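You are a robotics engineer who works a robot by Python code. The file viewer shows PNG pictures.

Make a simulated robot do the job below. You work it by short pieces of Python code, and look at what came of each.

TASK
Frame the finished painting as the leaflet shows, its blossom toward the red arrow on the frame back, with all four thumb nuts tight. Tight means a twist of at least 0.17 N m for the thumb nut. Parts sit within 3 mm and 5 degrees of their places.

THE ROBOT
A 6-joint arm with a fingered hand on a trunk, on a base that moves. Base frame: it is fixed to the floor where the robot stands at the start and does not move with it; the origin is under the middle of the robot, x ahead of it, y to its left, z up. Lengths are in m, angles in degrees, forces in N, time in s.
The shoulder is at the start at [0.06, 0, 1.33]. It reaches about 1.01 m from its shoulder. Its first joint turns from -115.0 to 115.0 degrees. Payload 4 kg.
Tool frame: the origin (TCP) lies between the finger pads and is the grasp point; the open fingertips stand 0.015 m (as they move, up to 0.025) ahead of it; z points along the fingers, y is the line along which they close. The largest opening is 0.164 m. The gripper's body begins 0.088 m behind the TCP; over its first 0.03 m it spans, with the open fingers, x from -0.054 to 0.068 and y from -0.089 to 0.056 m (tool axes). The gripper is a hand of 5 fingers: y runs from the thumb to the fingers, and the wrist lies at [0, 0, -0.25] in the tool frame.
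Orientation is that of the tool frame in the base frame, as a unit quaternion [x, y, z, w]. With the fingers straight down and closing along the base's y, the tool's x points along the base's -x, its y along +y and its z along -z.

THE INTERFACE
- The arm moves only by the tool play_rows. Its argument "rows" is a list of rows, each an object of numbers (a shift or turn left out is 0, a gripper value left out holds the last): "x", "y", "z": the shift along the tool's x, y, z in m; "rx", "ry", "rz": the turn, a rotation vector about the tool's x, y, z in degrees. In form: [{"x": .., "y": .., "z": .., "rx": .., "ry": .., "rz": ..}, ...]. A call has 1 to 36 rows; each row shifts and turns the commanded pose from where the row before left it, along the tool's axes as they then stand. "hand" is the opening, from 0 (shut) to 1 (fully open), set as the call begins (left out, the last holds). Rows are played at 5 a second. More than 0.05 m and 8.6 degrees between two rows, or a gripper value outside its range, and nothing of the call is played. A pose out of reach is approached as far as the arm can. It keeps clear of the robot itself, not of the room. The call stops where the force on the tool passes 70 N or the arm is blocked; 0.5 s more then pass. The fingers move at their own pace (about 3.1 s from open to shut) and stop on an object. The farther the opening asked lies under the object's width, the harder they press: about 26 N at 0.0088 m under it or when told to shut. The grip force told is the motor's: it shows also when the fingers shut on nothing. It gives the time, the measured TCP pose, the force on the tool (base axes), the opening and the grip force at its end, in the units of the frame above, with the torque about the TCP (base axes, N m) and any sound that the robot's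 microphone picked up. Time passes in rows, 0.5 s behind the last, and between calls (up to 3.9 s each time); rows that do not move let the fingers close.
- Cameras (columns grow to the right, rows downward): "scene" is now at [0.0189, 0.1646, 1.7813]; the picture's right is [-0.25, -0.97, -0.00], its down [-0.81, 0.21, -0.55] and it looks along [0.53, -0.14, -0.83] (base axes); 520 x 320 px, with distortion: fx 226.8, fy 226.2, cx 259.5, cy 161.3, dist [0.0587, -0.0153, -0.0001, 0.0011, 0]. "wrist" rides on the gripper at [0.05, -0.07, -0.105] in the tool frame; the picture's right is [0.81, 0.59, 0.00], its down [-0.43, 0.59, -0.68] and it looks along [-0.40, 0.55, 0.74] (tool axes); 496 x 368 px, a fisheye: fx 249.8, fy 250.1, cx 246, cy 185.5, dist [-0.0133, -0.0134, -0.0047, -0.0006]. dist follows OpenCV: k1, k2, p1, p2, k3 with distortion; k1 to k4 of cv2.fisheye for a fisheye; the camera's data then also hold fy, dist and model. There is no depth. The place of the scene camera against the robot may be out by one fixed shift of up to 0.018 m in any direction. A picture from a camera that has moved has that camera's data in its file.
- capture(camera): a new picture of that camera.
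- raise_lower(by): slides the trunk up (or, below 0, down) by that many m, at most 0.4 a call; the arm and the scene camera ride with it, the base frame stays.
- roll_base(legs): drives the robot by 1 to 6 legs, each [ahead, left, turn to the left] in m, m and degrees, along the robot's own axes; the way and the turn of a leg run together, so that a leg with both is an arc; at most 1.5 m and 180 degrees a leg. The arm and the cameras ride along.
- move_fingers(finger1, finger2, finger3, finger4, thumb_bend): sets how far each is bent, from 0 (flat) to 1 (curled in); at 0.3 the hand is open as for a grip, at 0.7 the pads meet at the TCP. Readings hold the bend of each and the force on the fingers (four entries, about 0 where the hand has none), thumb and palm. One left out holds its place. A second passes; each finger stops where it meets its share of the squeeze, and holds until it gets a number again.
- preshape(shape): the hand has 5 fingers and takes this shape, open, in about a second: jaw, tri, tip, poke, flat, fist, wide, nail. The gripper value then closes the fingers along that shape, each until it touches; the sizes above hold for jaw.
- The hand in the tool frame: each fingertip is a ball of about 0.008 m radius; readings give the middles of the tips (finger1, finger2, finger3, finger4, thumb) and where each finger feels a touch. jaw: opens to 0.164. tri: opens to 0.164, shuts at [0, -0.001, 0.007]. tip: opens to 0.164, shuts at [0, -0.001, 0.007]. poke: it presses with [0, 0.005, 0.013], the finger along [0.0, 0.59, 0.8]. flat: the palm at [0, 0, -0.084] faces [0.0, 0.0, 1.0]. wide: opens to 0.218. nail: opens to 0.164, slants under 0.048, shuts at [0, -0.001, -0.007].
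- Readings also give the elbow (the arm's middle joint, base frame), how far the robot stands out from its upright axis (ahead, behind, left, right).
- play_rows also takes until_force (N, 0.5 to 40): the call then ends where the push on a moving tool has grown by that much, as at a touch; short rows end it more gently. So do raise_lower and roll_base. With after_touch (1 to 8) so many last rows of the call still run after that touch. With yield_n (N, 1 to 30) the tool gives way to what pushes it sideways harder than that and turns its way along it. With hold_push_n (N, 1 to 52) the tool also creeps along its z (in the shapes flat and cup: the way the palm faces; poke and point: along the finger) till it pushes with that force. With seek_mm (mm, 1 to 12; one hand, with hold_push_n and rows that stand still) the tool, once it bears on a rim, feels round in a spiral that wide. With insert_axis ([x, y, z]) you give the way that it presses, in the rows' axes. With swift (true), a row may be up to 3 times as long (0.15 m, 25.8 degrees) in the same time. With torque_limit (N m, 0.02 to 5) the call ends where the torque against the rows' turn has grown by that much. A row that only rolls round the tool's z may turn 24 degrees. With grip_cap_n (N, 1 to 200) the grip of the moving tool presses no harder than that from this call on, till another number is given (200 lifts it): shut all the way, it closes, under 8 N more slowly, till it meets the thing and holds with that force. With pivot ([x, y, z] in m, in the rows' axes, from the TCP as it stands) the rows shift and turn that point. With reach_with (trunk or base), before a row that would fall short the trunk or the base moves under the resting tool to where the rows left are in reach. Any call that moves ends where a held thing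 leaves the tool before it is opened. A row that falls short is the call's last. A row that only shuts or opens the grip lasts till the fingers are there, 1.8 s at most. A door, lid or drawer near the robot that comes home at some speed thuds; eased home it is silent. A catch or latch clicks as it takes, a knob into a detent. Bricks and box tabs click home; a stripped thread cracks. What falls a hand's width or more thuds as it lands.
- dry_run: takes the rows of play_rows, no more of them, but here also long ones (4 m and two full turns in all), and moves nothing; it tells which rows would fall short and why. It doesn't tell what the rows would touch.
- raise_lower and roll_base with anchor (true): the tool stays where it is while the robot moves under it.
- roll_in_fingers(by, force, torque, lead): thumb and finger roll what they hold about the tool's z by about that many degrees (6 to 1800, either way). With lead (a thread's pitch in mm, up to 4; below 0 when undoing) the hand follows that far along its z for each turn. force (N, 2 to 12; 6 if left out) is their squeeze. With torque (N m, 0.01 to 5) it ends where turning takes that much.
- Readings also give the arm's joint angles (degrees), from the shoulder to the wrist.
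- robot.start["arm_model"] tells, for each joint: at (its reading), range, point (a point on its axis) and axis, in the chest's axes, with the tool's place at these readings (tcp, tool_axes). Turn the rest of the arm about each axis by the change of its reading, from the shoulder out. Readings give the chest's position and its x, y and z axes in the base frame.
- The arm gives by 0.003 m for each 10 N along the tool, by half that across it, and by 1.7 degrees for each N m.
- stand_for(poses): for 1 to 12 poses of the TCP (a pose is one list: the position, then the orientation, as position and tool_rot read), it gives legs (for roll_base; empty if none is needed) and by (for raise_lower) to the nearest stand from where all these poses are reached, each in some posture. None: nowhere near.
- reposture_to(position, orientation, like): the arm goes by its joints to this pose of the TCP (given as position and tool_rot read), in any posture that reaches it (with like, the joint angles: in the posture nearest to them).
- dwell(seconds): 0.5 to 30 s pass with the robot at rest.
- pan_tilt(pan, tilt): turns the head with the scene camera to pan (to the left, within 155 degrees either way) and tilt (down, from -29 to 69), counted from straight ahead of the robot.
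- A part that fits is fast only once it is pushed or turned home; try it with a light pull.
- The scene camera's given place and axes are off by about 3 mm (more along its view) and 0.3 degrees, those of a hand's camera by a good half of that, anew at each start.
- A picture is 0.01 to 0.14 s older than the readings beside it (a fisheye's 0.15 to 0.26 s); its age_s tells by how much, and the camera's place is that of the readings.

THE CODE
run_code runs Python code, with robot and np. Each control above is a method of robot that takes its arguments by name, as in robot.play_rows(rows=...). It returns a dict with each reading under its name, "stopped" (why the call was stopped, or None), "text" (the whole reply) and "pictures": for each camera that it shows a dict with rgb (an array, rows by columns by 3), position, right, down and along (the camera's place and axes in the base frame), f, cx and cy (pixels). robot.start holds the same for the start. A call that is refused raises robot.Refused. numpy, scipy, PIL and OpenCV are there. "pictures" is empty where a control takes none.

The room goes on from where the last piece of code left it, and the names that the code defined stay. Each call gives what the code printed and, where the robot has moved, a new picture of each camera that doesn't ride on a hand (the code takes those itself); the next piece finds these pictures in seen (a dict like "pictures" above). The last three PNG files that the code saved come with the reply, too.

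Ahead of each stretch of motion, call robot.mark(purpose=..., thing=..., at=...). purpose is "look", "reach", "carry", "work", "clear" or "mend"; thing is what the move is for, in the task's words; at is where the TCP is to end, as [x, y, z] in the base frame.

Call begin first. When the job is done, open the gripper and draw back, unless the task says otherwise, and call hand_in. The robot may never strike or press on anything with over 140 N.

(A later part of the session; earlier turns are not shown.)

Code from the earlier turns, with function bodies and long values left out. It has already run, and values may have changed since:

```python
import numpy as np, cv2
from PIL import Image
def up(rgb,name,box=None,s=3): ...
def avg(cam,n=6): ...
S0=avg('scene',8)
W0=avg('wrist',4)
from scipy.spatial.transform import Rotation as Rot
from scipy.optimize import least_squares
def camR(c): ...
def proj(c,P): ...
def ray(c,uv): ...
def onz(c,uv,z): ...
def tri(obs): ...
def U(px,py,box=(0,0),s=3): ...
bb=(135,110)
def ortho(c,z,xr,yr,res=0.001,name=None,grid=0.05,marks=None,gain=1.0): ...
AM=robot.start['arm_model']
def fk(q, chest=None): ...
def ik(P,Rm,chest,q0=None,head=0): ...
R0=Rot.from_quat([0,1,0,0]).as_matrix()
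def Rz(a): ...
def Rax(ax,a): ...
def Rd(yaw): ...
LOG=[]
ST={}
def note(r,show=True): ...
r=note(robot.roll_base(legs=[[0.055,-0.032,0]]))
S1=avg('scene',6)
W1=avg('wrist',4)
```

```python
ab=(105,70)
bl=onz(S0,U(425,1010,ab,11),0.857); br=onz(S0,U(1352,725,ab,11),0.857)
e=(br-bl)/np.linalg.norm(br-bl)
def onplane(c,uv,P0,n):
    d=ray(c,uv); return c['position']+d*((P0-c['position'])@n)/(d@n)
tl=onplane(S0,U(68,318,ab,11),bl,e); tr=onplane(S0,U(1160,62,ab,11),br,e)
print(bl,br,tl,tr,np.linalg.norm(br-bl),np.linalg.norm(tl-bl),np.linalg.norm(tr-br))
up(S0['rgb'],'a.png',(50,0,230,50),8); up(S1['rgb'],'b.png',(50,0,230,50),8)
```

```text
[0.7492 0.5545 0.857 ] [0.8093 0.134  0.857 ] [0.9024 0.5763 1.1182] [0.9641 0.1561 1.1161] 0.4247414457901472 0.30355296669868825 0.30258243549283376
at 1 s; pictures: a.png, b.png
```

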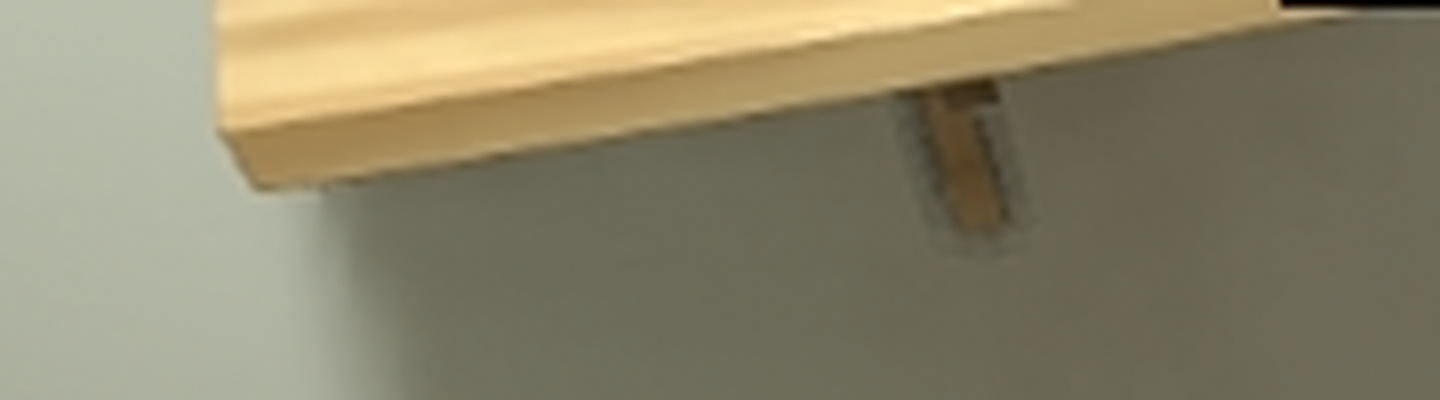

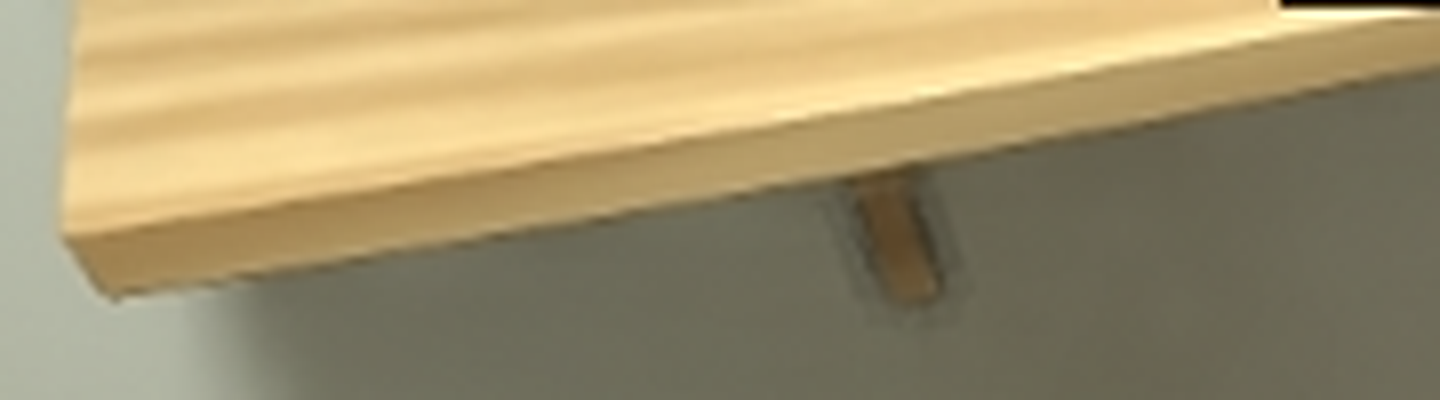

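```python
sb=(50,0)
for a,b in [((255,192),(115,300)),((218,130),(62,237)),((985,232),(920,302))]:
    print(tri([(S0,U(*a,sb,8)),(S1,U(*b,sb,8))]))
CM_R=camR(W0)@R0   # rows: camera axes in tool frame (first guess)
CM_p=np.array([0.05,-0.07,-0.105])
def camat(P,Rm):
    c=dict(W0); M=CM_R@Rm.T; c.update(position=np.array(P)+Rm@CM_p,right=M[0],down=M[1],along=M[2]); return c
chest=np.array([0.056,-0.033,1.33])
LF=np.array([bl,br,tr,tl])
for P,Rm in [((0.66,0.34,1.10),Rax([-.14,1,0],-25)@Rd(-46)),((0.66,0.34,1.10),Rax([-.14,1,0],-15)@Rd(-46)),((0.64,0.33,1.12),Rax([-.14,1,0],-20)@Rd(-46))]:
    print(proj(camat(P,Rm),LF).round(), ik(P,Rm,chest,q0=[-30,40,0,90,0,40,-20]))
```

```text
(array([0.743 , 0.4494, 1.4703]), [0.0008, 0.0008])
(array([0.7203, 0.4401, 1.498 ]), [0.0002, 0.0002])
(array([0.9897, 0.257 , 1.3187]), [0.0001, 0.0001])
[[370.  70.]
 [111.  73.]
 [118. 250.]
 [364. 252.]] (array([-39.1,  38.7,   0. ,  95.7, -28.9,  26.8,  18.9]), np.True_, 0.0, array([0.31 , 0.126, 1.581]))
[[365.  97.]
 [115.  98.]
 [114. 276.]
 [367. 279.]] (array([-37.1,  41.9,   0. ,  87.3, -11.7,  38.2,   1.5]), np.True_, 0.0, array([0.326, 0.127, 1.567]))
[[364.  86.]
 [124.  86.]
 [126. 255.]
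 [363. 257.]] (array([-38.5,  35.3,   0. ,  96.6, -19. ,  32.2,   9.3]), np.True_, 0.0, array([0.299, 0.115, 1.596]))
at 1 s; pictures: none, as the robot has not moved
```

```python
from scipy.spatial.transform import Slerp
from scipy.interpolate import CubicSpline
VIEWS={}
def campose(c):
    Rm=camR(c).T@CM_R; return c['position']-Rm@CM_p, Rm
def here():
    return campose(robot.capture(camera='wrist')['pictures']['wrist'])
def path(start,wps,step=0.04,ang=7.5,ease=True,blend=0.04):
    # polyline through waypoints with rounded corners, sampled by combined length
    Ps=[np.array(start[0],float)]+[np.array(w[0],float) for w in wps]; Rs=[start[1]]+[w[1] for w in wps]
    L=[max(np.linalg.norm(Ps[i+1]-Ps[i])/step,np.degrees(Rot.from_matrix(Rs[i+1]@Rs[i].T).magnitude())/ang,1e-6) for i in range(len(wps))]
    s=np.r_[0,np.cumsum(L)]; T=s[-1]; sl=Slerp(s,Rot.from_matrix(np.array(Rs))); Ps=np.array(Ps)
    def lin(t): return np.array([np.interp(t,s,Ps[:,k]) for k in range(3)])
    def pos(t):
        for i in range(1,len(s)-1):
            b=min(blend/step,L[i-1]/2,L[i]/2)
            if b>0 and abs(t-s[i])<b:
                a=(t-s[i]+b)/(2*b); return (1-a)**2*lin(s[i]-b)+2*a*(1-a)*Ps[i]+a*a*lin(s[i]+b)
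        return lin(t)
    if ease and T>1.0:
        n=int(np.ceil(T+1.0)); w=np.ones(n); w[0]=w[-1]=0.5
        if n>=6: n+=1; w=np.ones(n); w[0]=w[-1]=0.35; w[1]=w[-2]=0.75
    else:
        n=max(1,int(np.ceil(T))); w=np.ones(n)
    ts=np.minimum(np.cumsum(w)/w.sum()*T,T)
    return [(pos(t),sl(t).as_matrix()) for t in ts]
def torows(start,poses):
    rows=[]; P,Rm=start
    for Q,Rq in poses:
        d=Rm.T@(Q-P); rv=np.degrees(Rot.from_matrix(Rm.T@Rq).as_rotvec())
        rows.append(dict(x=float(d[0]),y=float(d[1]),z=float(d[2]),rx=float(rv[0]),ry=float(rv[1]),rz=float(rv[2]))); P,Rm=Q,Rq
    return rows
def go(wps,hand=None,step=0.04,ang=7.5,still=0,dry=False,blend=0.04,start=None,ease=True,**kw):
    st=start or here(); poses=path(st,wps,step,ang,ease,blend); rows=torows(st,poses)+[dict(x=0.0)]*still
    if dry:
        print(len(rows),'rows',robot.dry_run(rows=rows[:36])['text']); return
    if hand is not None: kw['hand']=float(hand)
    r=note(robot.play_rows(rows=rows,**kw))
    P,Rm=here(); print('   cam-TCP',P.round(4),'err mm',((P-wps[-1][0])*1000).round(1),'deg',np.degrees(Rot.from_matrix(Rm@wps[-1][1].T).as_rotvec()).round(2))
    return r
def look(name,n=4,s=3,save='w.png'):
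    c=avg('wrist',n); c['tips']=np.array(ST['fingertips']); c['read']=(np.array(ST['position']),np.array(ST['tool_rot'])); VIEWS[name]=c
    if save: up(c['rgb'],save,None,s)
    return c
VIEWS['W0']=W0; VIEWS['W1']=W1
robot.mark(purpose='reach',thing='first long spacer strip (passing over the frame back)',at=[0.52,-0.12,1.02])
r=note(robot.preshape(shape='tri')); print(r['fingertips'],r['bend'])
go([((0.52,-0.12,1.02),Rd(-5))])
c=look('f0')
```

```text
t=2.4 P [0.3894, -0.3878, 1.1407] z [-0.002  0.    -1.   ] y [0. 1. 0.] F [-0.8, -0.5, -0.1] T [0.05, -0.01, -0.02] w 0.1638 g 0.1 stop None
[[0.1108, -0.0352, -0.0081], [0.0528, 0.0727, 0.0066], [-0.0531, 0.0729, 0.0074], [-0.1093, -0.0352, -0.0081], [0.0002, -0.0898, 0.0074]] [0.09, 0.3, 0.3, 0.09, 0.19]
t=5.4 P [0.52, -0.1225, 1.0187] z [-0.004  0.002 -1.   ] y [0.086 0.996 0.002] F [0.9, -0.4, 0.9] T [-0.02, -0.01, -0.03] w 0.1639 g 0.1 stop None
   > joints allow a turn about the tool's z of: [270.0, -70.0]
   cam-TCP [ 0.5178 -0.1212  1.0187] err mm [-2.2 -1.2 -1.3] deg [-0.02  0.13  0.06]
at 5 s; pictures: scene, w.png
```

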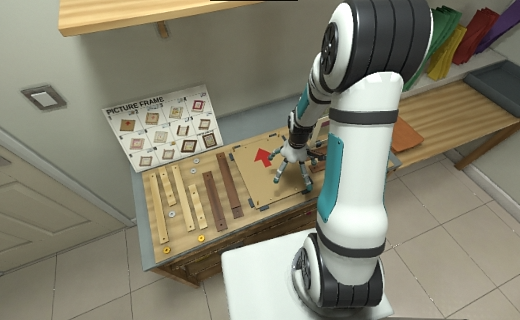

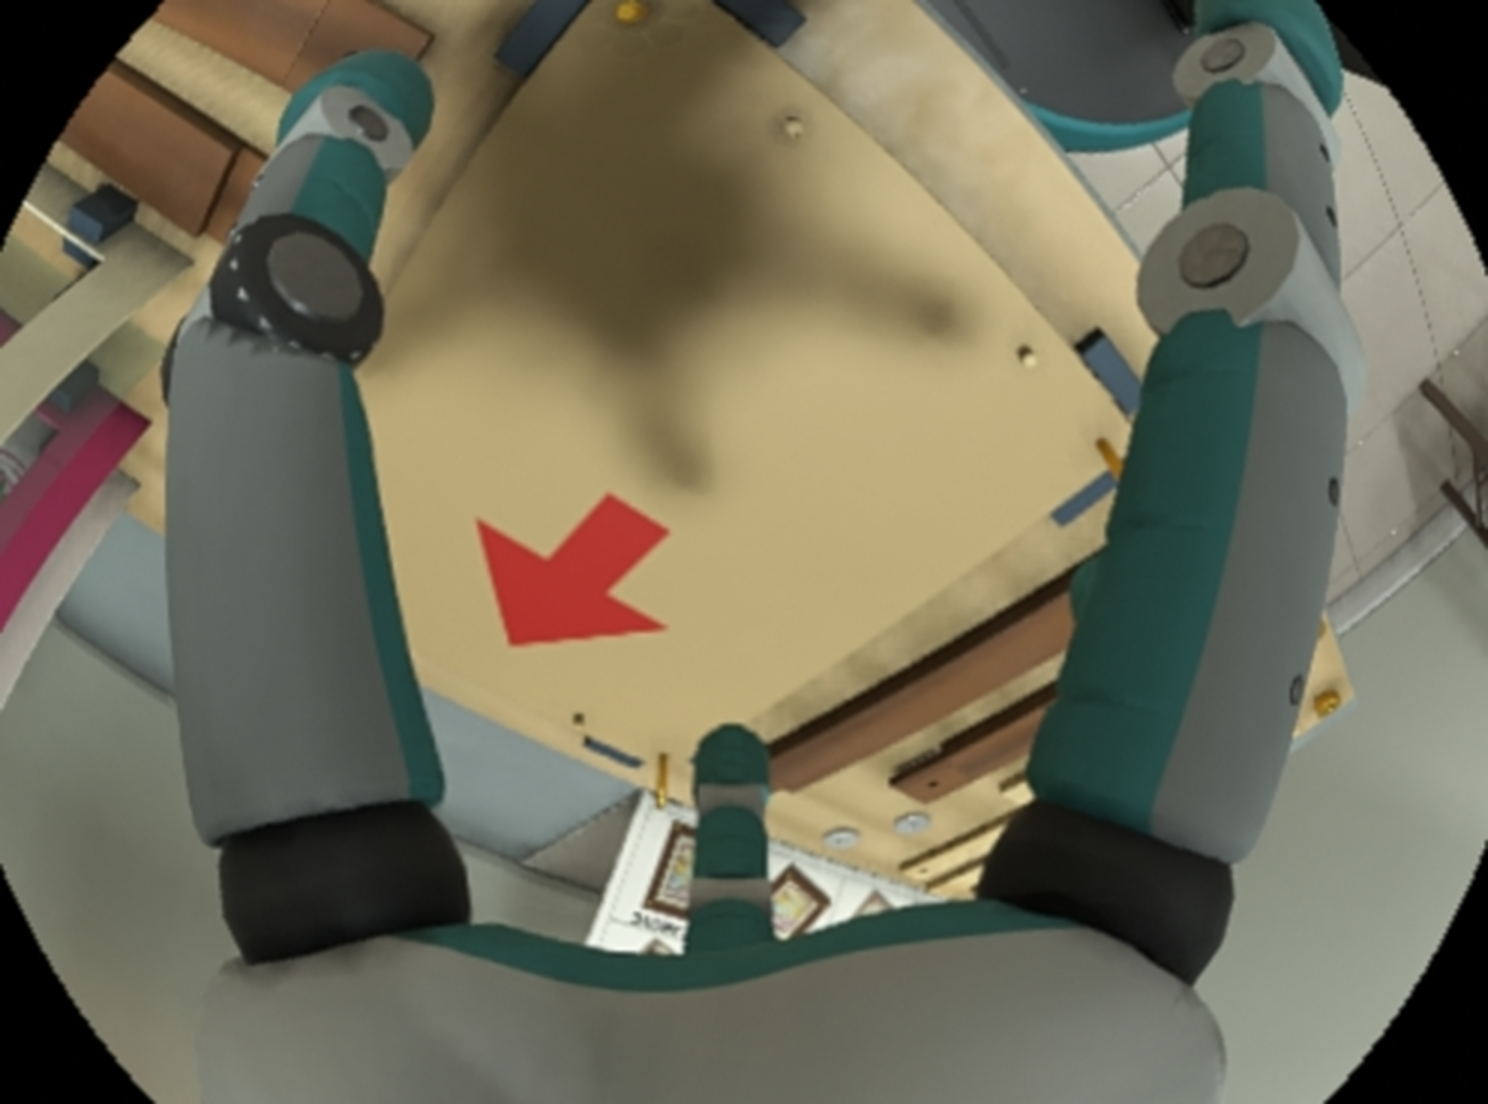

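```python
S2=avg('scene',6)
Pv=(0.66,0.315,1.09); Rv=Rax([-.14,1,0],-25)@Rd(-46)
print(proj(camat(Pv,Rv),LF).round())
robot.mark(purpose='look',thing='leaflet, on the way to the strips',at=list(Pv))
go([(Pv,Rv)])
c=look('leaf',8)
def planeview(c,P0,ex,ey,w,h,res,name=None,gain=1.0):
    a=np.arange(0,w,res); b=np.arange(0,h,res); A,B=np.meshgrid(a,b)
    P=P0+A.ravel()[:,None]*ex+B.ravel()[:,None]*ey
    uv=proj(c,P).astype(np.float32)
    im=cv2.remap(c['rgb'],uv[:,0].reshape(A.shape),uv[:,1].reshape(A.shape),cv2.INTER_LANCZOS4)
    if gain!=1: im=np.clip(im*gain,0,255).astype(np.uint8)
    if name: Image.fromarray(im).save(name)
    return im
ey=(bl-tl)/np.linalg.norm(bl-tl)
_=planeview(c,tl-0.03*e-0.03*ey,e,ey,0.49,0.37,0.0003,'a.png')
```

```text
[[383.  78.]
 [122.  76.]
 [130. 257.]
 [375. 257.]]
t=8.6 P [0.6608, 0.3146, 1.0901] z [ 0.421  0.052 -0.906] y [0.645 0.684 0.34 ] F [0.4, 0.8, -0.9] T [0.0, -0.01, -0.02] w 0.1639 g 0.1 stop None
   > joints allow a turn about the tool's z of: [150.0, -190.0]
   cam-TCP [0.6604 0.3166 1.09  ] err mm [0.4 1.6 0. ] deg [-0.21 -0.24 -0.26]
at 9 s; pictures: scene, w.png, a.png
```

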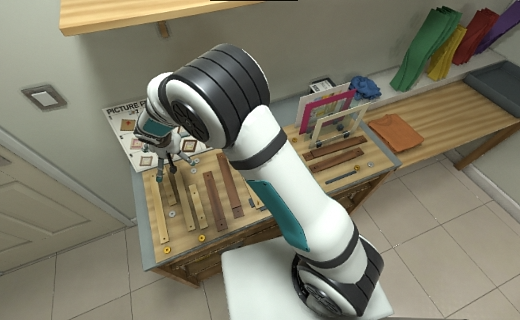

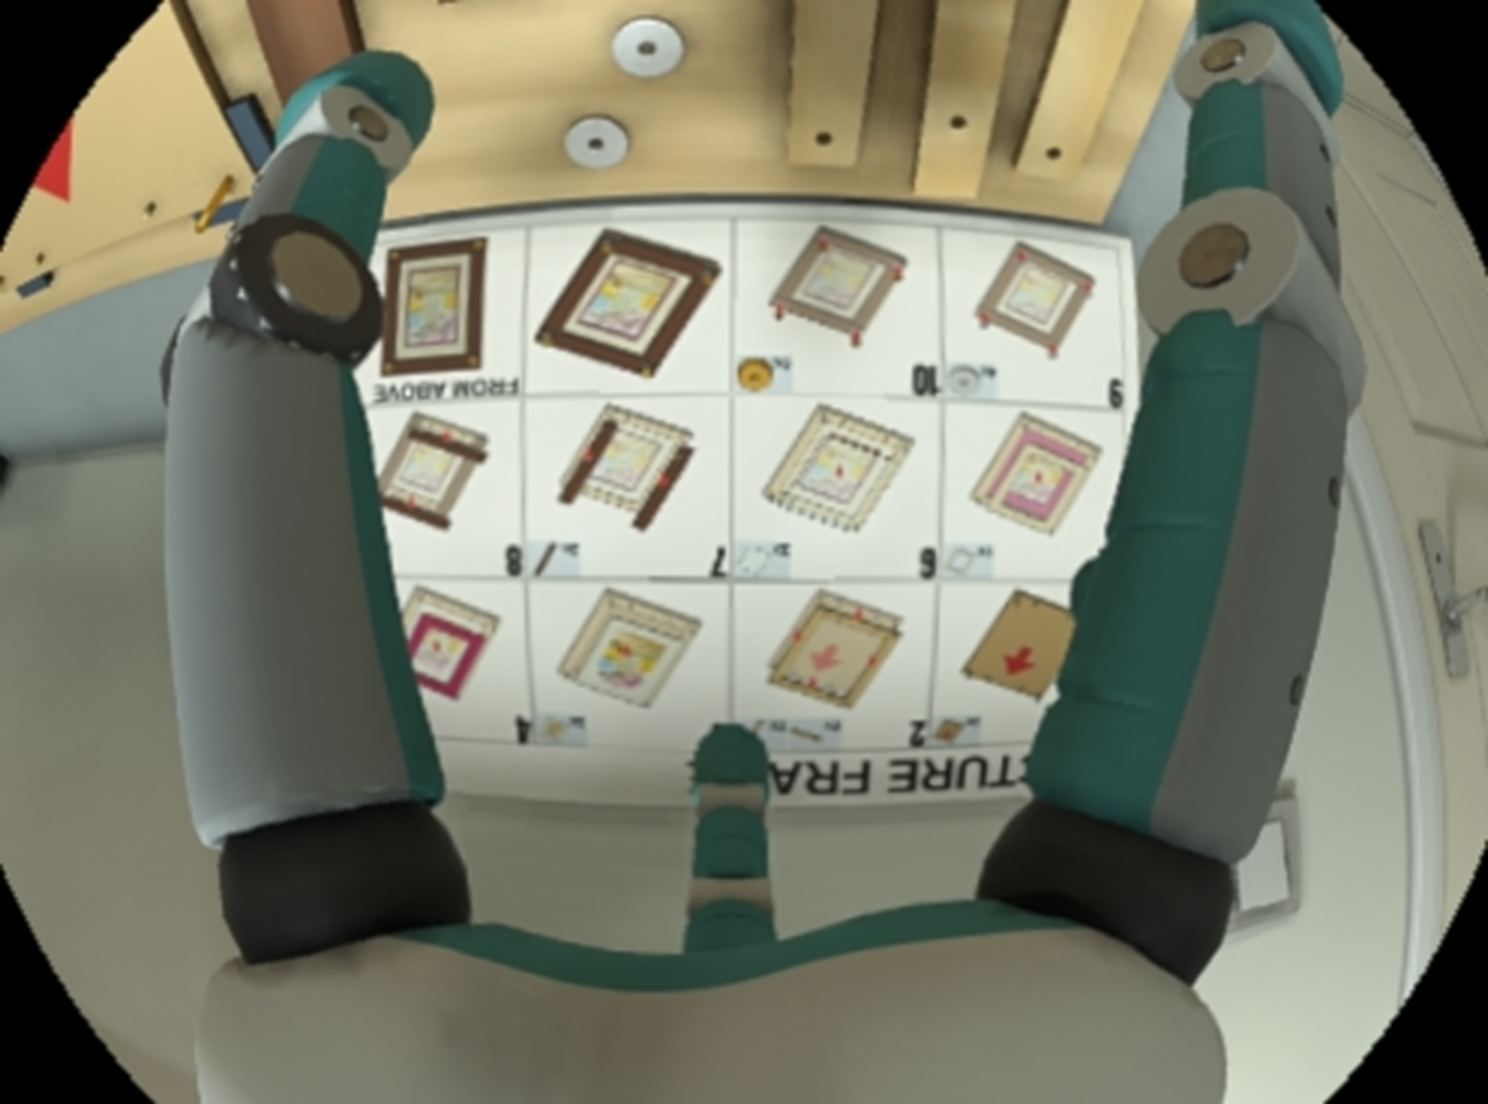

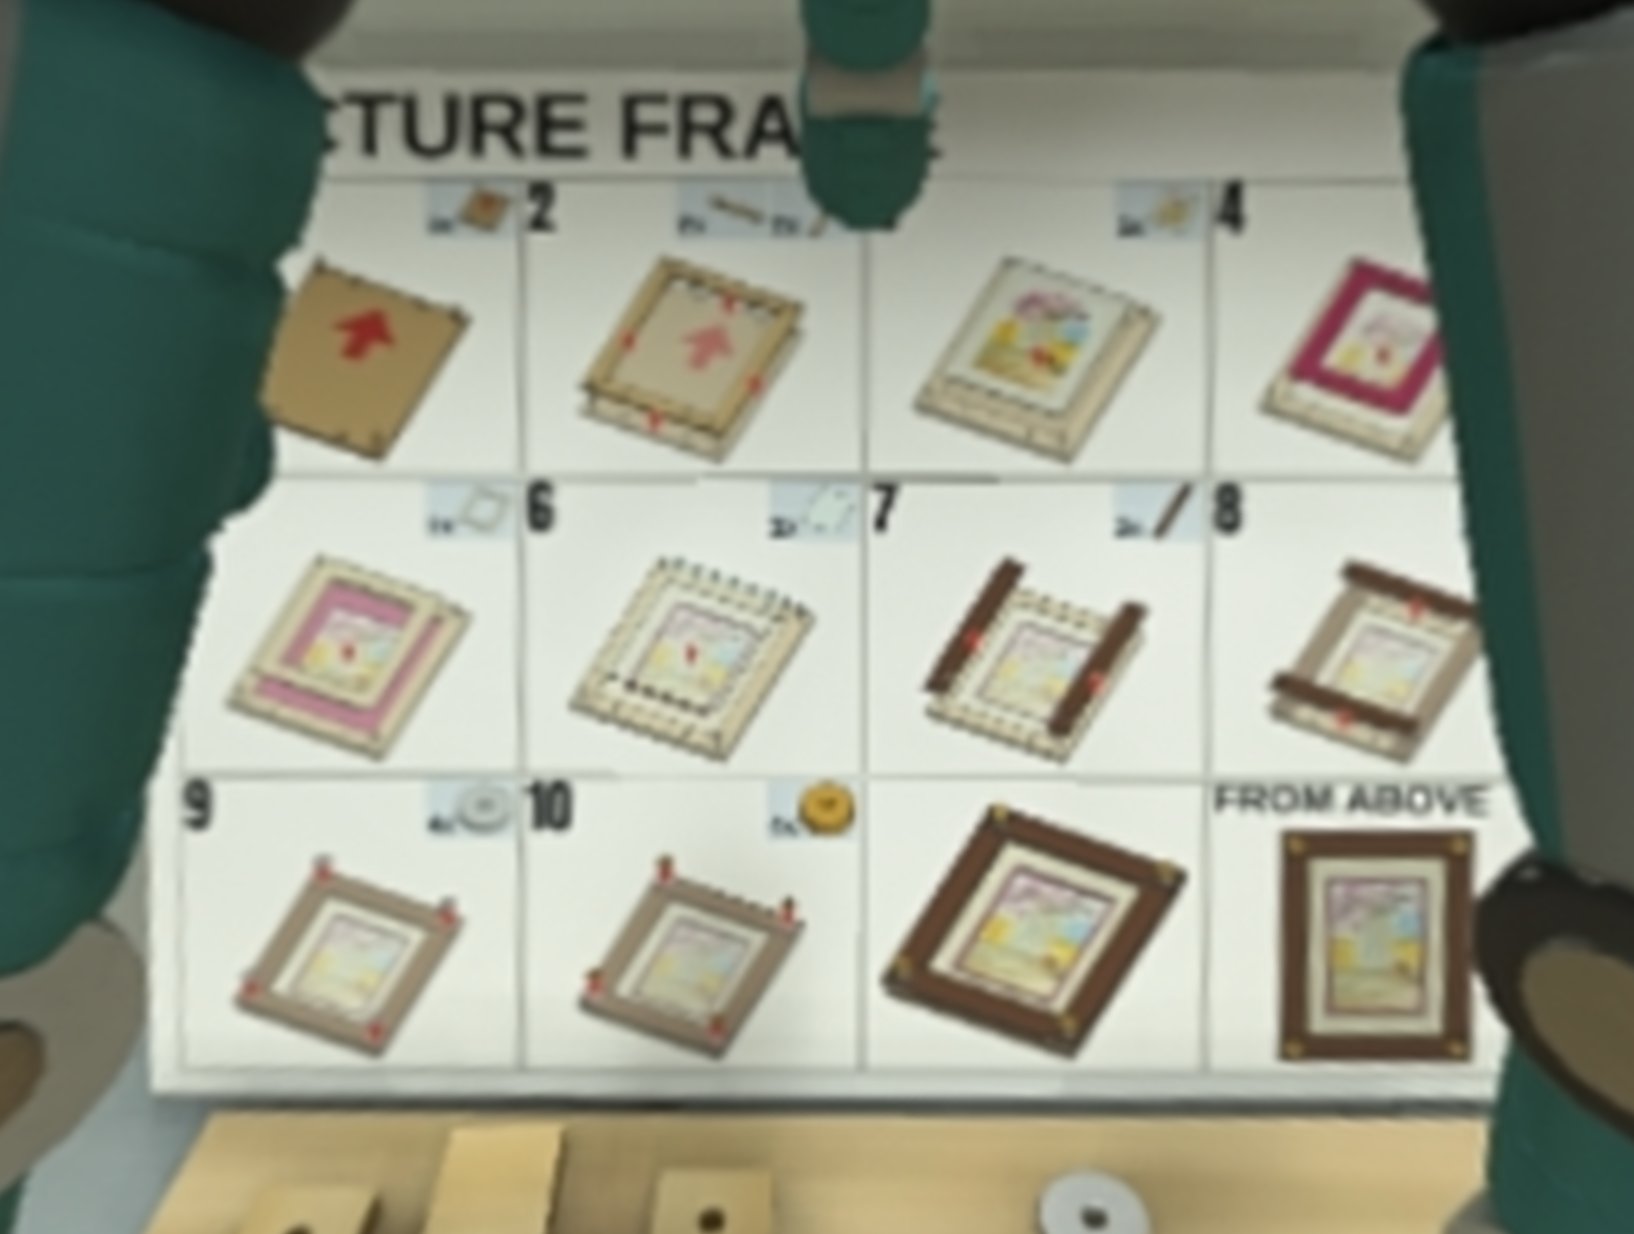

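```python
S3=avg('scene',8)
c=VIEWS['leaf']
_=planeview(c,tl+0.01*e+0.02*ey,e,ey,0.225,0.19,0.00016,'a.png')
_=planeview(c,tl+0.21*e+0.02*ey,e,ey,0.225,0.28,0.0002,'b.png')
up(S3['rgb'],'c.png',(280,65,410,200),10)
```

```text
at 9 s; pictures: a.png, b.png, c.png
```

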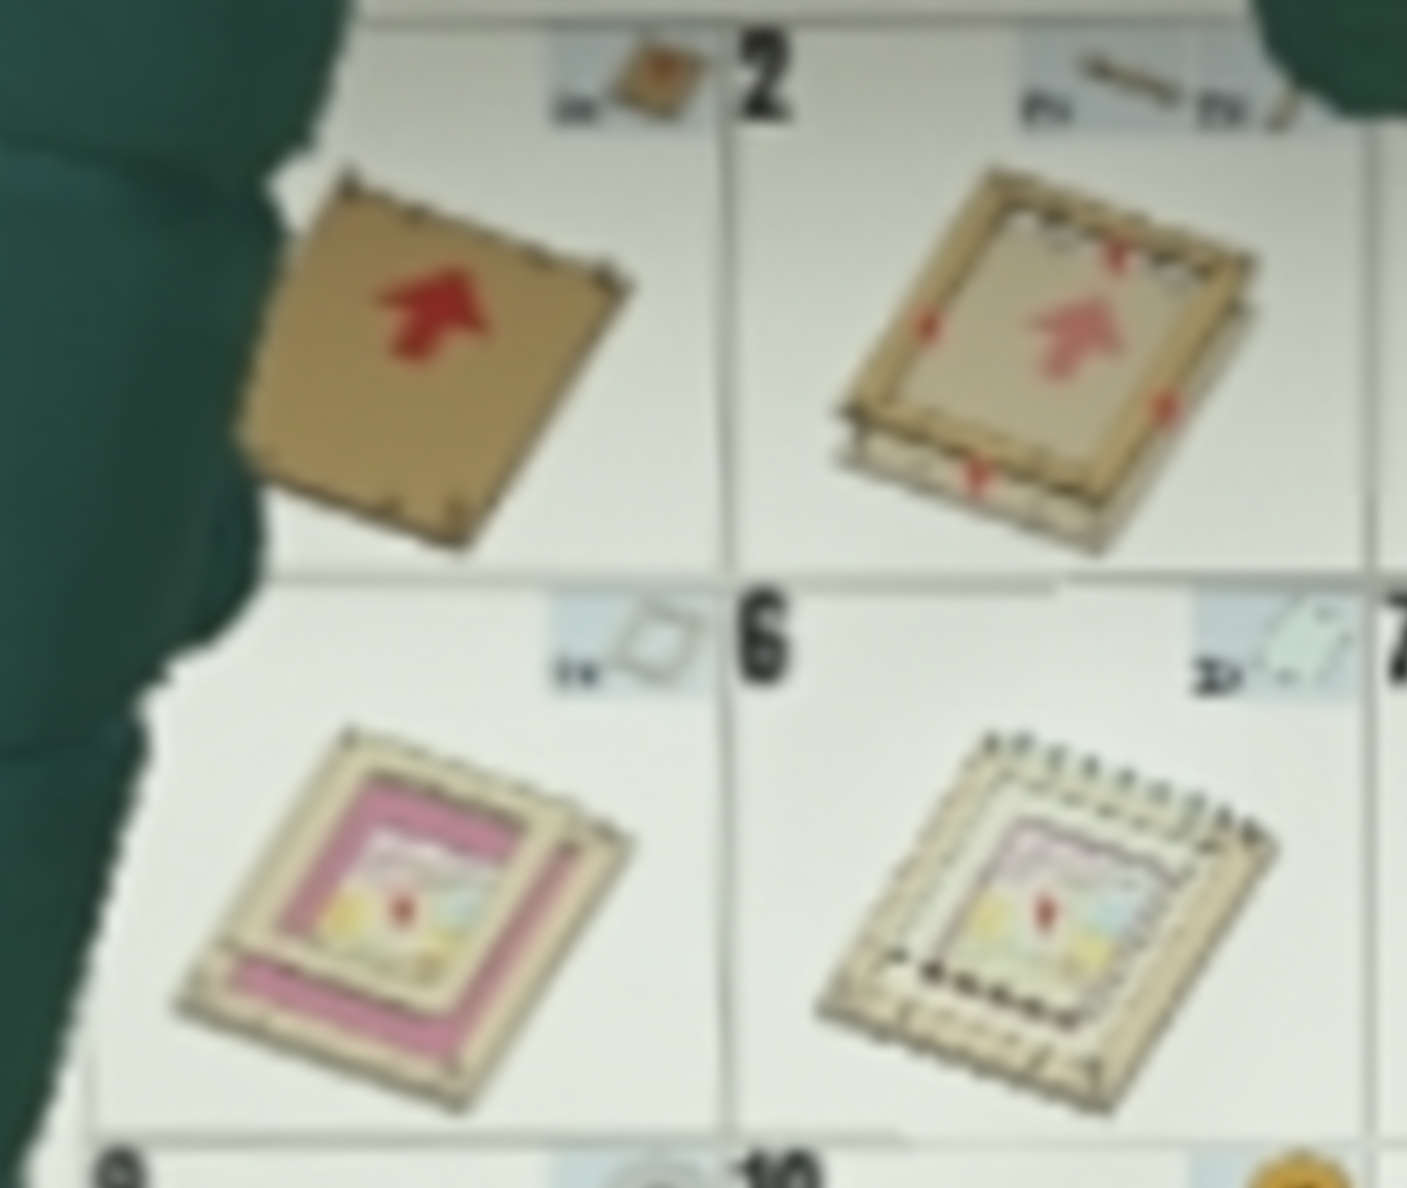

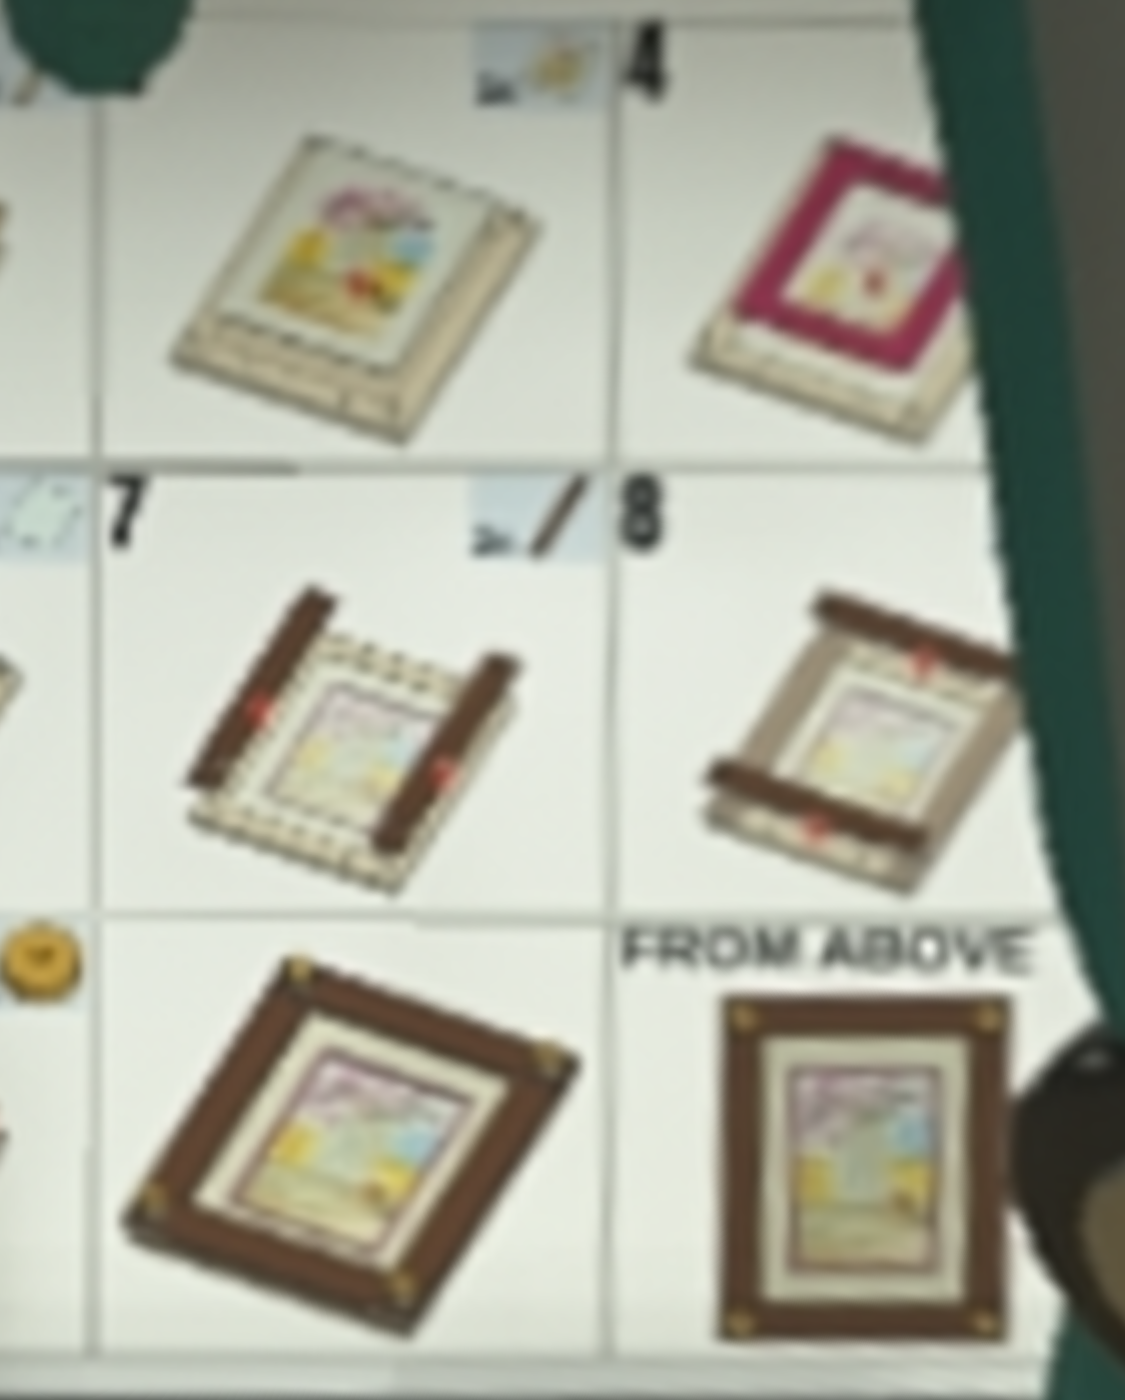

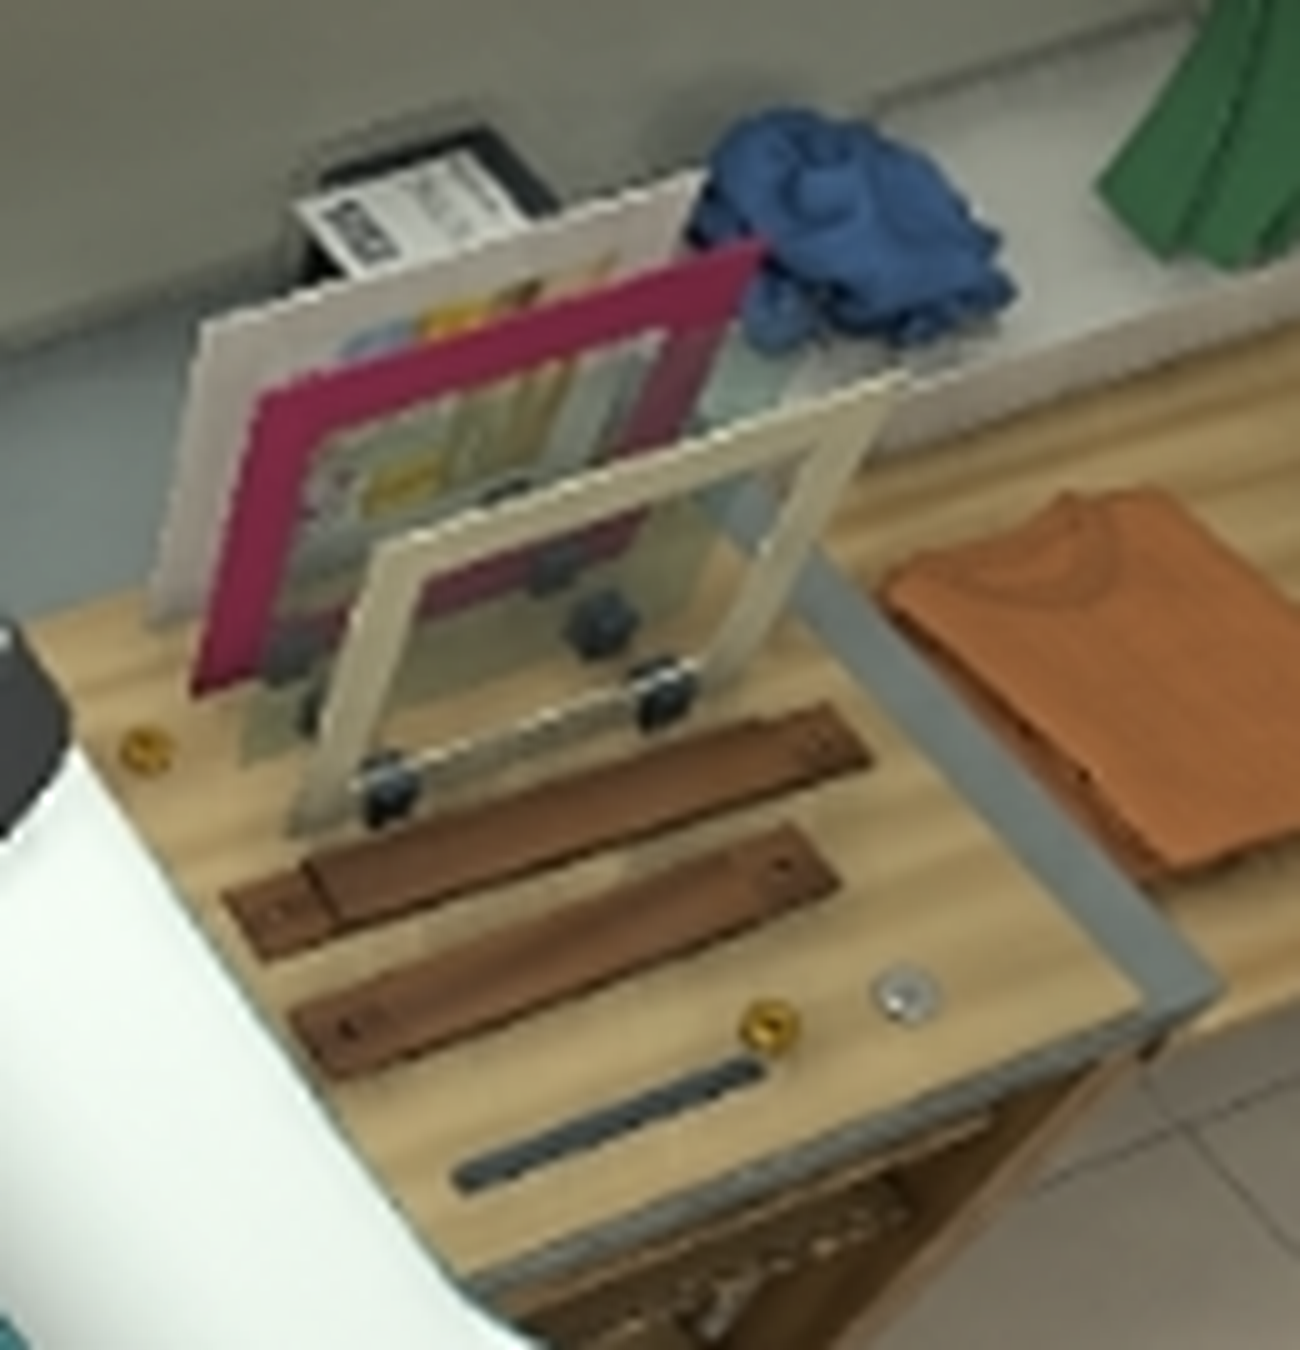

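```python
robot.mark(purpose='reach',thing='first long spacer strip',at=[0.565,0.462,0.875])
go([((0.555,0.44,1.0),Rd(2))])
c=look('L1a')
_=ortho(c,0.868,(0.36,0.80),(0.2,0.56),0.0004,'a.png',0.05)
```

```text
t=11.1 P [0.5553, 0.4368, 0.9983] z [-0.004  0.004 -1.   ] y [-0.04   0.999  0.004] F [-0.2, 1.4, -0.9] T [0.0, 0.02, 0.0] w 0.1639 g 0.0 stop None
   > joints allow a turn about the tool's z of: [210.0, -120.0]
   cam-TCP [0.5548 0.4383 0.9986] err mm [-0.2 -1.7 -1.4] deg [0.24 0.34 0.23]
at 11 s; pictures: scene, w.png, a.png
```

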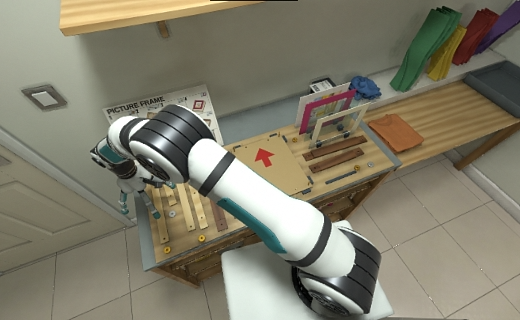

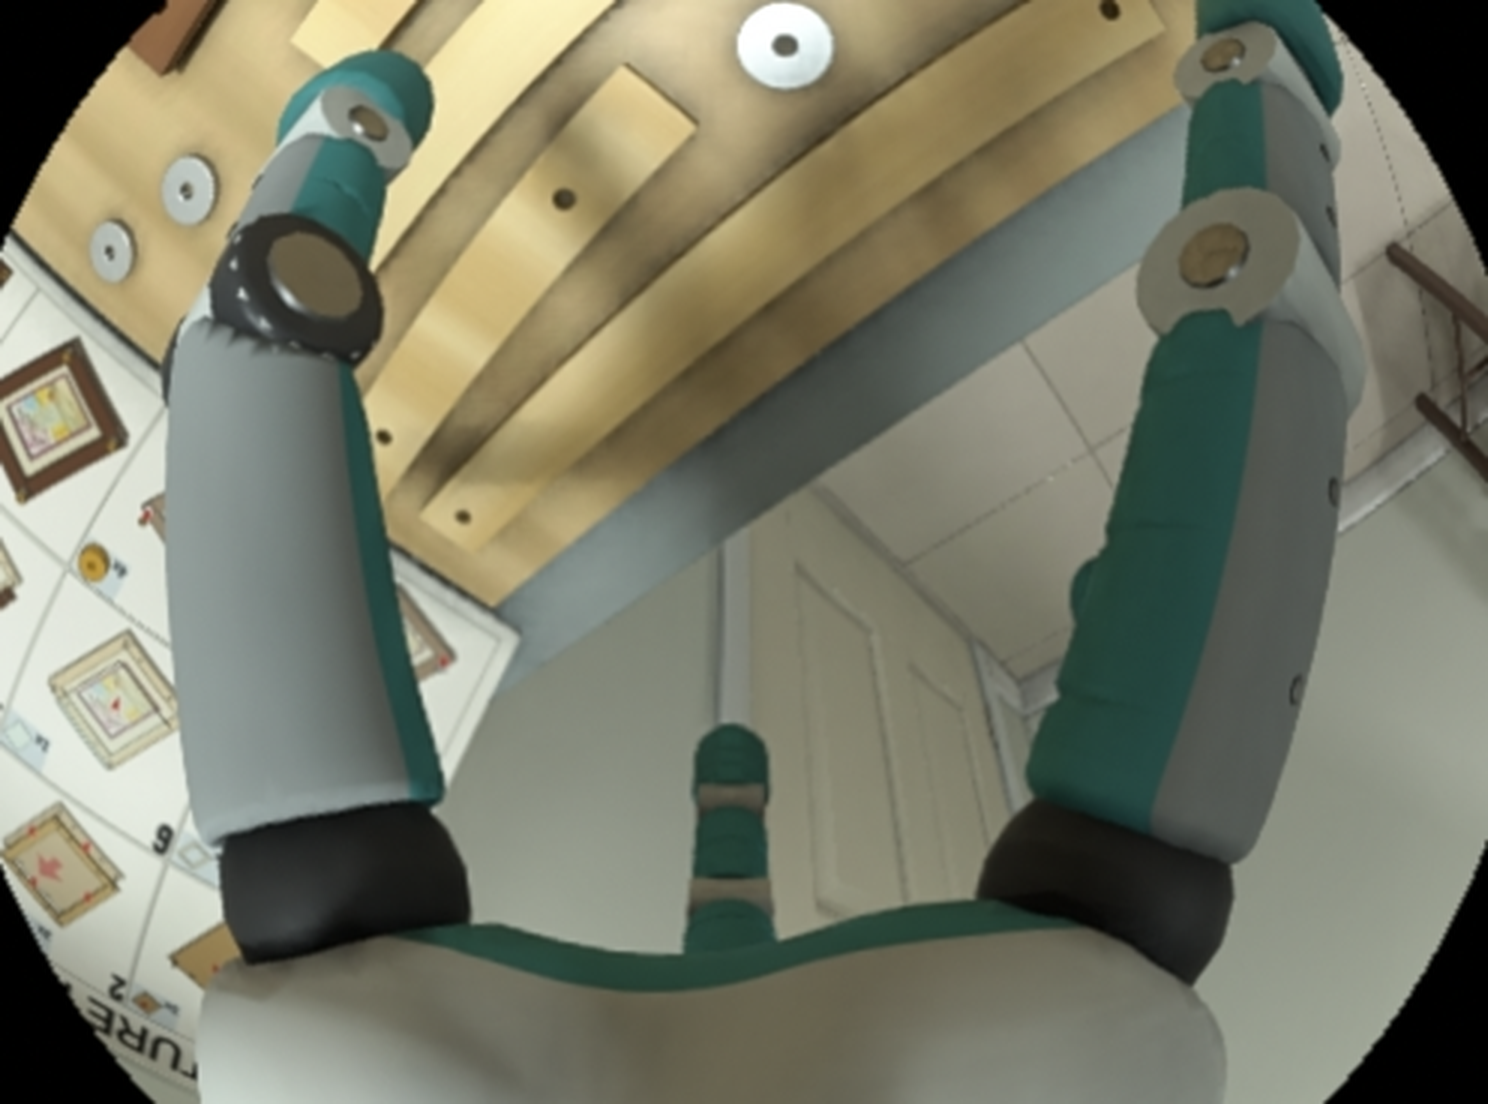

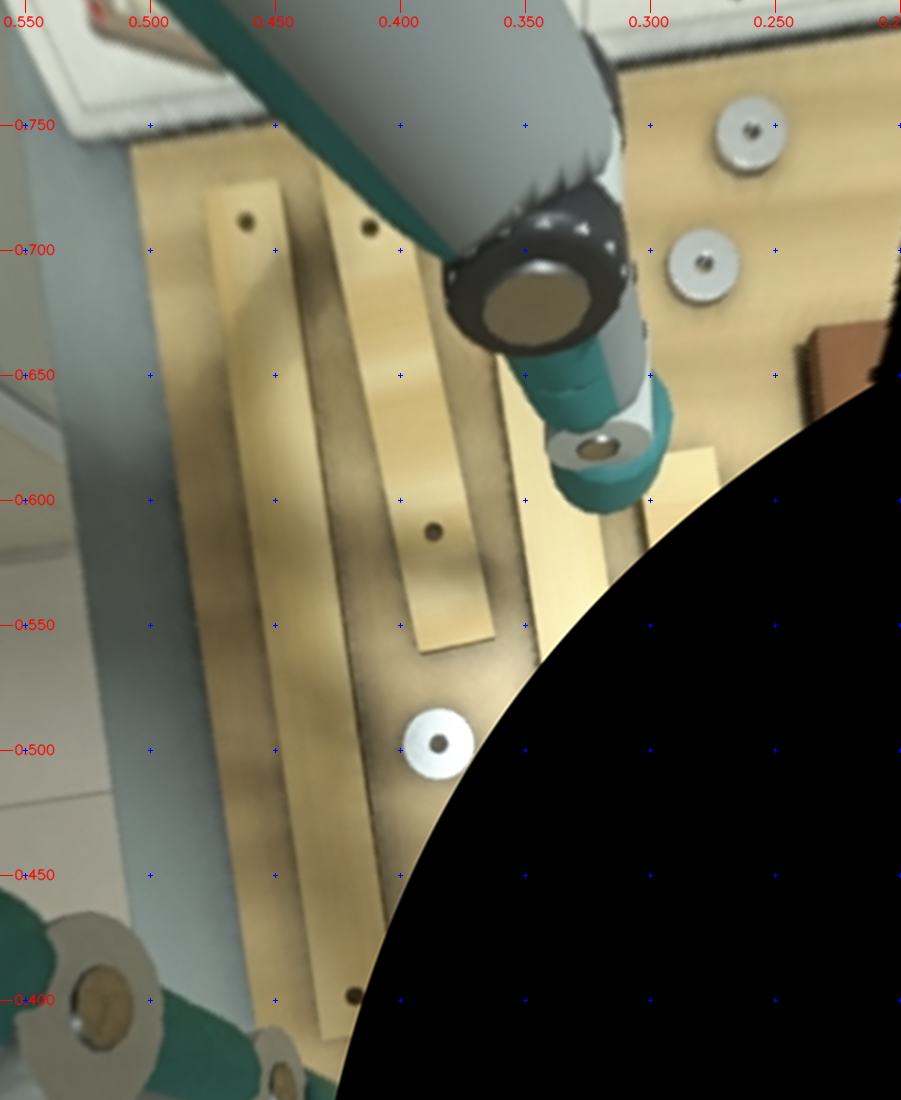

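```python
VIEWS.update(S0=S0,S1=S1,S2=S2,S3=S3)
def blob(c,uv,r=4.0,dark=True,it=4):
    g=c['rgb'].astype(np.float32).mean(2); s=8; u,v=uv
    for i in range(it):
        n=int(r*1.6*s); a=np.arange(-n,n+1)/s; A,B=np.meshgrid(a,a)
        p=cv2.remap(g,(u+A).astype(np.float32),(v+B).astype(np.float32),cv2.INTER_CUBIC,borderMode=cv2.BORDER_REPLICATE)
        if not dark: p=-p
        R_=np.hypot(A,B); ring=(R_>r)&(R_<r*1.35); bg=np.percentile(p[ring],30); mn=p[R_<r].min()
        w=np.clip((bg-p)/(bg-mn+1e-6)-0.3,0,0.4)*(R_<r)
        u+=(w*A).sum()/w.sum(); v+=(w*B).sum()/w.sum()
    return (float(u),float(v))
def crops(items,name='a.png',half=12,s=12,cols=5):
    T=[]
    for lab,c,uv in items:
        n=half*s; a=np.arange(-n,n)/s; A,B=np.meshgrid(a,a)
        p=np.ascontiguousarray(cv2.remap(c['rgb'],(uv[0]+A).astype(np.float32),(uv[1]+B).astype(np.float32),cv2.INTER_CUBIC))
        cv2.drawMarker(p,(n,n),(0,255,0),cv2.MARKER_CROSS,14,1); cv2.putText(p,lab,(3,14),0,0.5,(0,0,255),1,cv2.LINE_AA); T.append(p)
    while len(T)%cols: T.append(T[0]*0)
    Image.fromarray(np.vstack([np.hstack(T[i:i+cols]) for i in range(0,len(T),cols)])).save(name)
OBS={}
def ob(v,l,uv): OBS[(v,l)]=tuple(uv)
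for v,l,p,r in [('leaf','L1f',(1053,153),4),('leaf','Saf',(958,122),4),('leaf','L2f',(823,138),4),('leaf','w1',(596,143),4),('leaf','w2',(647,47),4.5),
  ('L1a','L1f',(463,516),4),('L1a','Saf',(384,437),4),('L1a','San',(564,199),5.5),('L1a','L1n',(1109,10),4.5),('L1a','w3',(785,45),6),('L1a','w1',(110,252),3.5),('L1a','w2',(186,190),4)]:
    ob(v,l,blob(VIEWS[v],U(*p),r))
def arrow(v,z=0.869,P=None):
    c=VIEWS[v]; rgb=c['rgb'].astype(np.float32); g=rgb[...,1]
    uv=proj(c,P); lines=[]
    for i in range(7):
        a,b=uv[i],uv[(i+1)%7]; t=(b-a)/np.linalg.norm(b-a); n=np.array([-t[1],t[0]]); pts=[]
        for f in np.linspace(.25,.75,9):
            p=proj(c,P[i]*(1-f)+P[(i+1)%7]*f)[0]; s=np.arange(-2.5,2.51,.1); q=p+s[:,None]*n
            y=cv2.remap(g,q[:,0].astype(np.float32)[None],q[:,1].astype(np.float32)[None],cv2.INTER_CUBIC)[0]
            d=np.abs(np.gradient(y)); d=np.clip(d-0.4*d.max(),0,None); pts.append(p+n*(d@s)/d.sum())
        D=np.array([ray(c,p) for p in pts]); lines.append(np.linalg.svd(D)[2][-1])
    out=[]
    for i in range(7):
        d=np.cross(lines[i-1],lines[i]); d*=np.sign(d@c['along']); out.append(proj(c,c['position']+d)[0])
    return np.array(out)
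c=VIEWS['f0']
AP=np.array([onz(c,U(*p),0.868) for p in [(511,646),(476,517),(549,560),(608,492),(670,530),(607,595),(669,628)]])
for v in ['f0','W0','W1']:
    P=AP.copy()
    if v!='f0':
        off=(np.array(U(577,747))-proj(VIEWS[v],AP[0])[0]) if v=='W0' else 0
        if v=='W0': P=np.array([onz(VIEWS[v],p+off,0.868) for p in proj(VIEWS[v],AP)])
    for k in range(3):
        uv=arrow(v,P=P); P=np.array([onz(VIEWS[v],p,0.868) for p in uv])
    for i in (0,1,3,4,6): ob(v,'a%d'%i,uv[i])
crops([(v+' '+l,VIEWS[v],uv) for (v,l),uv in OBS.items()],half=10,s=12,cols=7)
for l in sorted(set(l for v,l in OBS)):
    o=[(VIEWS[v],uv) for (v,ll),uv in OBS.items() if ll==l]
    if len(o)>1: print(l,tri(o))
```

```text
L1f (array([0.702 , 0.4579, 0.8809]), [0.0018, 0.0018])
Saf (array([0.699 , 0.4106, 0.8814]), [0.0014, 0.0014])
a0 (array([ 0.7388, -0.0496,  0.8849]), [0.0043, 0.0023, 0.0064])
a1 (array([ 0.6808, -0.1115,  0.8813]), [0.0015, 0.0002, 0.0013])
a3 (array([ 0.6274, -0.0806,  0.8798]), [0.0018, 0.0004, 0.0014])
a4 (array([ 0.6256, -0.0462,  0.876 ]), [0.0022, 0.0005, 0.0019])
a6 (array([0.6826, 0.0071, 0.8584]), [0.0037, 0.0084, 0.0086])
w1 (array([0.7407, 0.2627, 0.8753]), [0.0007, 0.0007])
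w2 (array([0.6875, 0.2824, 0.8781]), [0.0008, 0.0008])
at 11 s; pictures: a.png
```

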